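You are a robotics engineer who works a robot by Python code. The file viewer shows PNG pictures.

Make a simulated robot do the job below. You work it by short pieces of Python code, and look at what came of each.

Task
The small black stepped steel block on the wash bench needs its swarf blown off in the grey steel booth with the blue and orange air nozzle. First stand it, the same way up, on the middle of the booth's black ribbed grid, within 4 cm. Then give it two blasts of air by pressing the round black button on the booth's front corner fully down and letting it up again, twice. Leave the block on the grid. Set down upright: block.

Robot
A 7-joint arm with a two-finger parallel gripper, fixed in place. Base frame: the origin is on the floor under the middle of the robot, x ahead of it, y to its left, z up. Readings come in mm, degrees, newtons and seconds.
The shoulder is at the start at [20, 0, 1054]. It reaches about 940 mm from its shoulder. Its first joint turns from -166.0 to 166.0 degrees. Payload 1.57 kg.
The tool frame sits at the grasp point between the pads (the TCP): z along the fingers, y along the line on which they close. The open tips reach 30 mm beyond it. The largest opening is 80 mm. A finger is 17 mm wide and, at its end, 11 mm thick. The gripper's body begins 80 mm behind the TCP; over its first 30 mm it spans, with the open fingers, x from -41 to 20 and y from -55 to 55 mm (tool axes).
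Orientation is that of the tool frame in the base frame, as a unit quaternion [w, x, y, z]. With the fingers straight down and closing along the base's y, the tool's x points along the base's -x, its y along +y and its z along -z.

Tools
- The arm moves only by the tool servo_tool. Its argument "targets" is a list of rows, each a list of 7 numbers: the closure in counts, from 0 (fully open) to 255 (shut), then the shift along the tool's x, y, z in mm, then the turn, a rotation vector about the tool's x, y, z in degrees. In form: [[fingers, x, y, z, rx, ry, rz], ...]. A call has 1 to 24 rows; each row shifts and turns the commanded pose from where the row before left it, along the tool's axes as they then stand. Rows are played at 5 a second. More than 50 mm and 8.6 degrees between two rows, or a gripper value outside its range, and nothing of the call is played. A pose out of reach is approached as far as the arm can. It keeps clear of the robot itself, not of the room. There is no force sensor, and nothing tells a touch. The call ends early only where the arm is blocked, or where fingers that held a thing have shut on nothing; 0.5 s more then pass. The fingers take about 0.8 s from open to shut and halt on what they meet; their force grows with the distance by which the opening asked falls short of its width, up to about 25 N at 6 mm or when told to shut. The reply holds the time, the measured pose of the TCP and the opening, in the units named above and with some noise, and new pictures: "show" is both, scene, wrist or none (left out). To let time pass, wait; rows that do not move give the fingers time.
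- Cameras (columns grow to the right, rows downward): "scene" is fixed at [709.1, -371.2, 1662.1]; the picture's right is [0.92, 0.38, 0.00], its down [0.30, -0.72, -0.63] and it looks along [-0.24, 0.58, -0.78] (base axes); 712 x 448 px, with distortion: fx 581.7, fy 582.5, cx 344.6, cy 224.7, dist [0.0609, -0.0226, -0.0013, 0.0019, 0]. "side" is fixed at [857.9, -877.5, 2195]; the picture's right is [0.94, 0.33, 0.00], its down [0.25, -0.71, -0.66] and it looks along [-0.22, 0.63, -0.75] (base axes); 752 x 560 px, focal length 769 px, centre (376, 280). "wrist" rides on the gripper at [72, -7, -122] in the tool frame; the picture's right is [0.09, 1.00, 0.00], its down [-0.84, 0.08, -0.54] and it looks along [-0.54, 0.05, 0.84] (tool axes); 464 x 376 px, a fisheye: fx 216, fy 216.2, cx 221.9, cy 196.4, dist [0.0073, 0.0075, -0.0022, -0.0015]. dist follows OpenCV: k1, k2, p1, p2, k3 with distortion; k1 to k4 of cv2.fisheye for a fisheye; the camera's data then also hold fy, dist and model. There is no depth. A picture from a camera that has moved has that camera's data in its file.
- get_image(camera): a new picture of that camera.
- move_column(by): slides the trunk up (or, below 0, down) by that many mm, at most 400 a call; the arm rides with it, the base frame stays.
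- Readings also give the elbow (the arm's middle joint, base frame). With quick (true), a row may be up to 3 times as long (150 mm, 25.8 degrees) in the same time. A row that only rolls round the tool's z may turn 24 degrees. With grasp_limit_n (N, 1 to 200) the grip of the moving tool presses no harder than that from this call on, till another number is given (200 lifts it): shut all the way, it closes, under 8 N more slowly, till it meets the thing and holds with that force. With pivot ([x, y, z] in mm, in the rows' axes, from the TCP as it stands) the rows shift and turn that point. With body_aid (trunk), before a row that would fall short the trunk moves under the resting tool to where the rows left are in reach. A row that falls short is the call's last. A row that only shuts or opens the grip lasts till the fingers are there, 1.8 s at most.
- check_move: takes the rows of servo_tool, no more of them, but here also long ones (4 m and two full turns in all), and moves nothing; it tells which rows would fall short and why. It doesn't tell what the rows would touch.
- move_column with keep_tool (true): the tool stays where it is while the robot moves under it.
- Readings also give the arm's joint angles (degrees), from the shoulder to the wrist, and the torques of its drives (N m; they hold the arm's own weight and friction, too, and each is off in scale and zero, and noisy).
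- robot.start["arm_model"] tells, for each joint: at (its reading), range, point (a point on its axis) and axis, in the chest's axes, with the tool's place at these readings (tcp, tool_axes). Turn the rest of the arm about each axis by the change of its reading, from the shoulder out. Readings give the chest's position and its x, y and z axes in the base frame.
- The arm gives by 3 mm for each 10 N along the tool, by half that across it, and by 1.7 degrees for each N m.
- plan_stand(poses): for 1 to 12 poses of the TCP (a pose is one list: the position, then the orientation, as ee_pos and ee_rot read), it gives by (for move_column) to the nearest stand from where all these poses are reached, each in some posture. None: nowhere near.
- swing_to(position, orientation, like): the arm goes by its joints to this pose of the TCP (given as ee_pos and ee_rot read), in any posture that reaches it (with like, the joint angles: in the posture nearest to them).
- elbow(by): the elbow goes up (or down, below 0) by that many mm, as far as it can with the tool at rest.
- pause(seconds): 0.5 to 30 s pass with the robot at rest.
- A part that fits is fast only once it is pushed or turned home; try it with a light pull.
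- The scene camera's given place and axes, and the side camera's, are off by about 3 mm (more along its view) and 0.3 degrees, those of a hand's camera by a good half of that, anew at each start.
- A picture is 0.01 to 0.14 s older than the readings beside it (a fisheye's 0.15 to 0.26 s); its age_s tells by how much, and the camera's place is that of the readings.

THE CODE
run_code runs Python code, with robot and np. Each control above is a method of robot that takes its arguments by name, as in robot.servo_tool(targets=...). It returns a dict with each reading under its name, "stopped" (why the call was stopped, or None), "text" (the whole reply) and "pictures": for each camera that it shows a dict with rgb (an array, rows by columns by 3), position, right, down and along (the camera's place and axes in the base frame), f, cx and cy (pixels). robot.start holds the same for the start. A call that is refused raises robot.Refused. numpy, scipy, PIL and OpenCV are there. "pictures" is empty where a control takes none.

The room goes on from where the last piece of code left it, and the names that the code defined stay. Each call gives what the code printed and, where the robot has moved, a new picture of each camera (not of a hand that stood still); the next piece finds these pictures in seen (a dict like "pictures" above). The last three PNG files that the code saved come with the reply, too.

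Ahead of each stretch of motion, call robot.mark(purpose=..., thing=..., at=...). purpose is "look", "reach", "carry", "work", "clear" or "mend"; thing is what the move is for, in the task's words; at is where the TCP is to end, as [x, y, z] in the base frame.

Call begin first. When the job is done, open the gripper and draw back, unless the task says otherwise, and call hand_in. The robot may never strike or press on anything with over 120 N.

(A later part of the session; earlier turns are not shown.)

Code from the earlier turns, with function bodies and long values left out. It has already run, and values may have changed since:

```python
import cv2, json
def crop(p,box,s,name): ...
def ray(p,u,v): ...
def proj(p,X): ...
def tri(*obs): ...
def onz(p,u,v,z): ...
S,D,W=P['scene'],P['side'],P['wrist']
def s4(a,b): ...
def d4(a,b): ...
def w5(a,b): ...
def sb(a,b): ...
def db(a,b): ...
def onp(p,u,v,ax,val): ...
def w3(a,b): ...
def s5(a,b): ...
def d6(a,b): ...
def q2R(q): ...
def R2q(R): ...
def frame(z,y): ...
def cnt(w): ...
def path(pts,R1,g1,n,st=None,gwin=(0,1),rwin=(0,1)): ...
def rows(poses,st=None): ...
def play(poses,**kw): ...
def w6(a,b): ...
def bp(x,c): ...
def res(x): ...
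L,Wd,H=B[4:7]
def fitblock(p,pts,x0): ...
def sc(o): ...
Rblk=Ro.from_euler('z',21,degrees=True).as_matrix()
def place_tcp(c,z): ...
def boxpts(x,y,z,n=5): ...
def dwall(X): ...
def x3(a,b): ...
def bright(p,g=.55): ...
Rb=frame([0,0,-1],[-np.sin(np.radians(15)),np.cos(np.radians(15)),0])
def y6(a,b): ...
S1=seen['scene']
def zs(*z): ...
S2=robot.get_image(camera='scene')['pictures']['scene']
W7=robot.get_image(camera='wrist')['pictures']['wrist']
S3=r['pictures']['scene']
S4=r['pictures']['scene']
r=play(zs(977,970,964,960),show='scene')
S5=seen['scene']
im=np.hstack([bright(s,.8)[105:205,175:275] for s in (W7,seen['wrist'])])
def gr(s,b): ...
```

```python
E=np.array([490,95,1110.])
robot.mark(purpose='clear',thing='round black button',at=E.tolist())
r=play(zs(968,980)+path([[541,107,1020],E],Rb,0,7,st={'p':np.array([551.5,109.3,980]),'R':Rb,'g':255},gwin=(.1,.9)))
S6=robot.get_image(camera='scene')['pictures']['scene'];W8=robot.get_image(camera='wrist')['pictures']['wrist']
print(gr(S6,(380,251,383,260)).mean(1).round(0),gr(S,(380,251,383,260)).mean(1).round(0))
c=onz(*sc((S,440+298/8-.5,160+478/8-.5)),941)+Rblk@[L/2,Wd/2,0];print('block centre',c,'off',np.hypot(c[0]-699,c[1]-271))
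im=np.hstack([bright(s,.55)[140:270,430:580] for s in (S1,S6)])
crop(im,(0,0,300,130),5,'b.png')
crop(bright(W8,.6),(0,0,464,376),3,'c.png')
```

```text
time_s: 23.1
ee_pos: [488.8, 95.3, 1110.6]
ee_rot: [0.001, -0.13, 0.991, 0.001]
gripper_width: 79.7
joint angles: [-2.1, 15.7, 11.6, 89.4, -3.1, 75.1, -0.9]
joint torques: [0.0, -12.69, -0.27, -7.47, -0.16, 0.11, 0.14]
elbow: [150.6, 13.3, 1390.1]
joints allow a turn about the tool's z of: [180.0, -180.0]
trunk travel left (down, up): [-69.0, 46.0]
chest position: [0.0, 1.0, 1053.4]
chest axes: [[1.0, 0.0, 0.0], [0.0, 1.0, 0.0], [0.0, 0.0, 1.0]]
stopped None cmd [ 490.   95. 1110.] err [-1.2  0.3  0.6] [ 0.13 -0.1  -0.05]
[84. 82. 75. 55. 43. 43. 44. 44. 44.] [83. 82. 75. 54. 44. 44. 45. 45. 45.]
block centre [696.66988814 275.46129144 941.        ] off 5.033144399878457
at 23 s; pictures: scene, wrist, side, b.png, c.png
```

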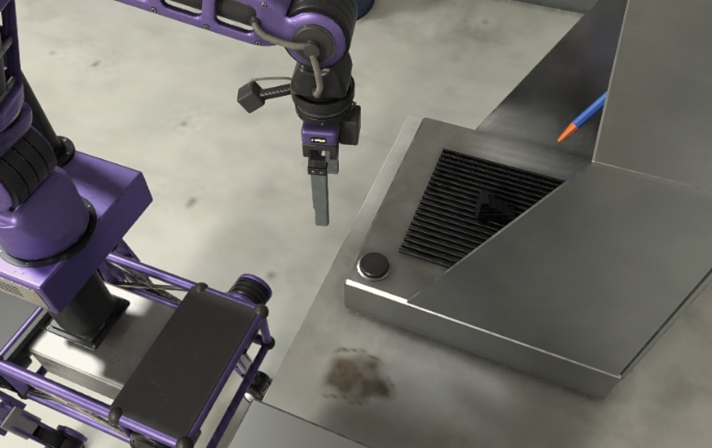

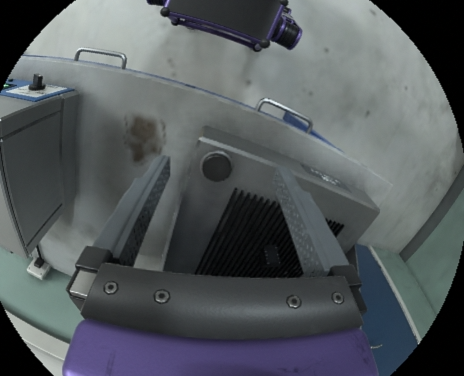

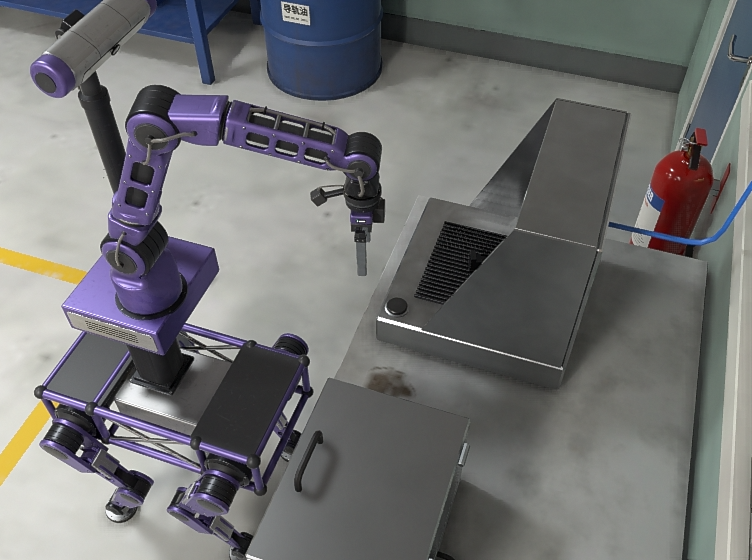

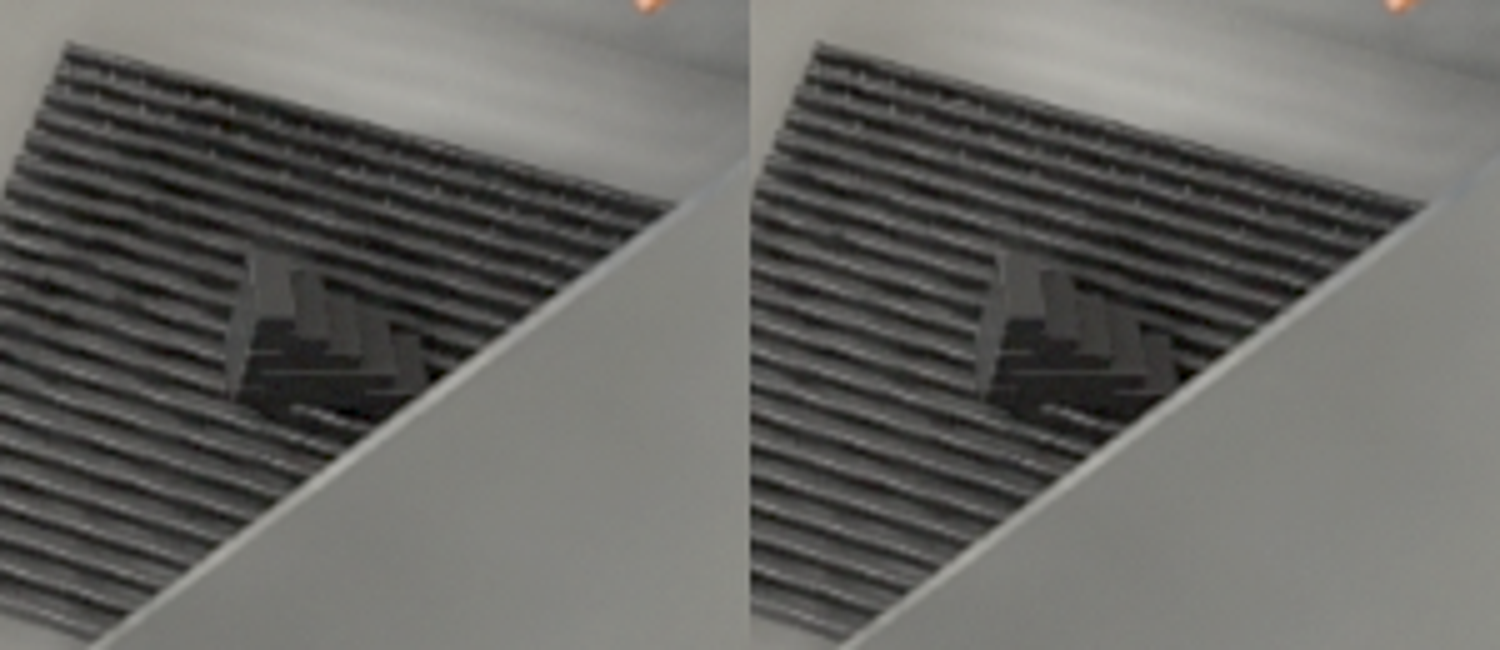

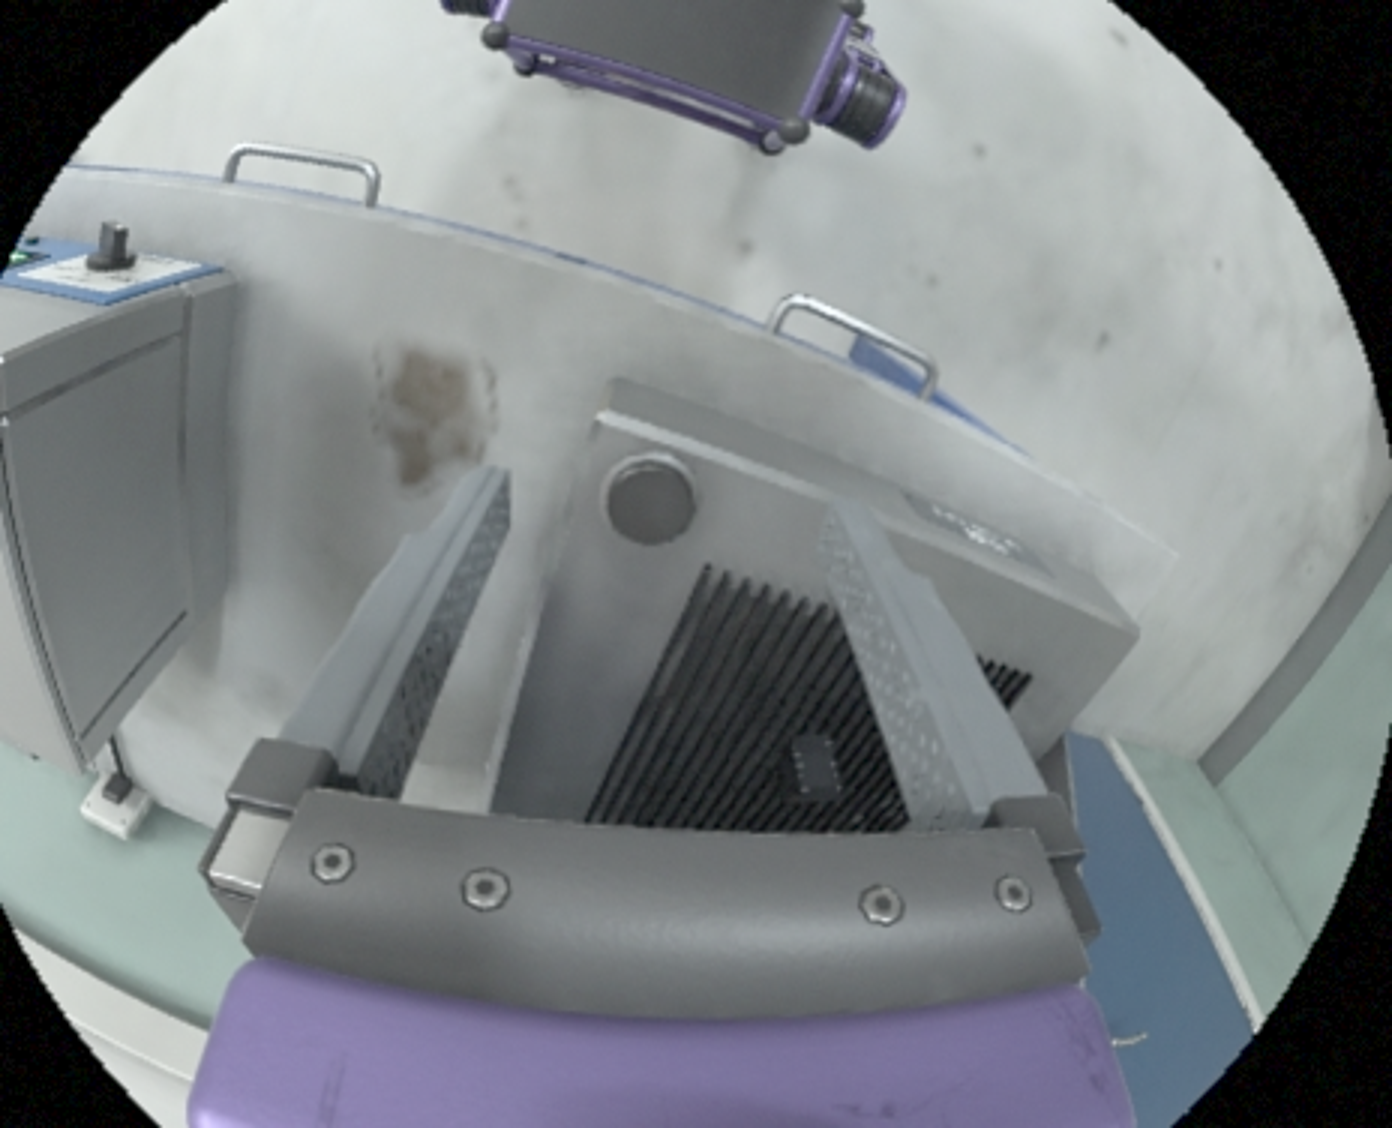

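Request:
hand_in()

```text
Handed in.
```

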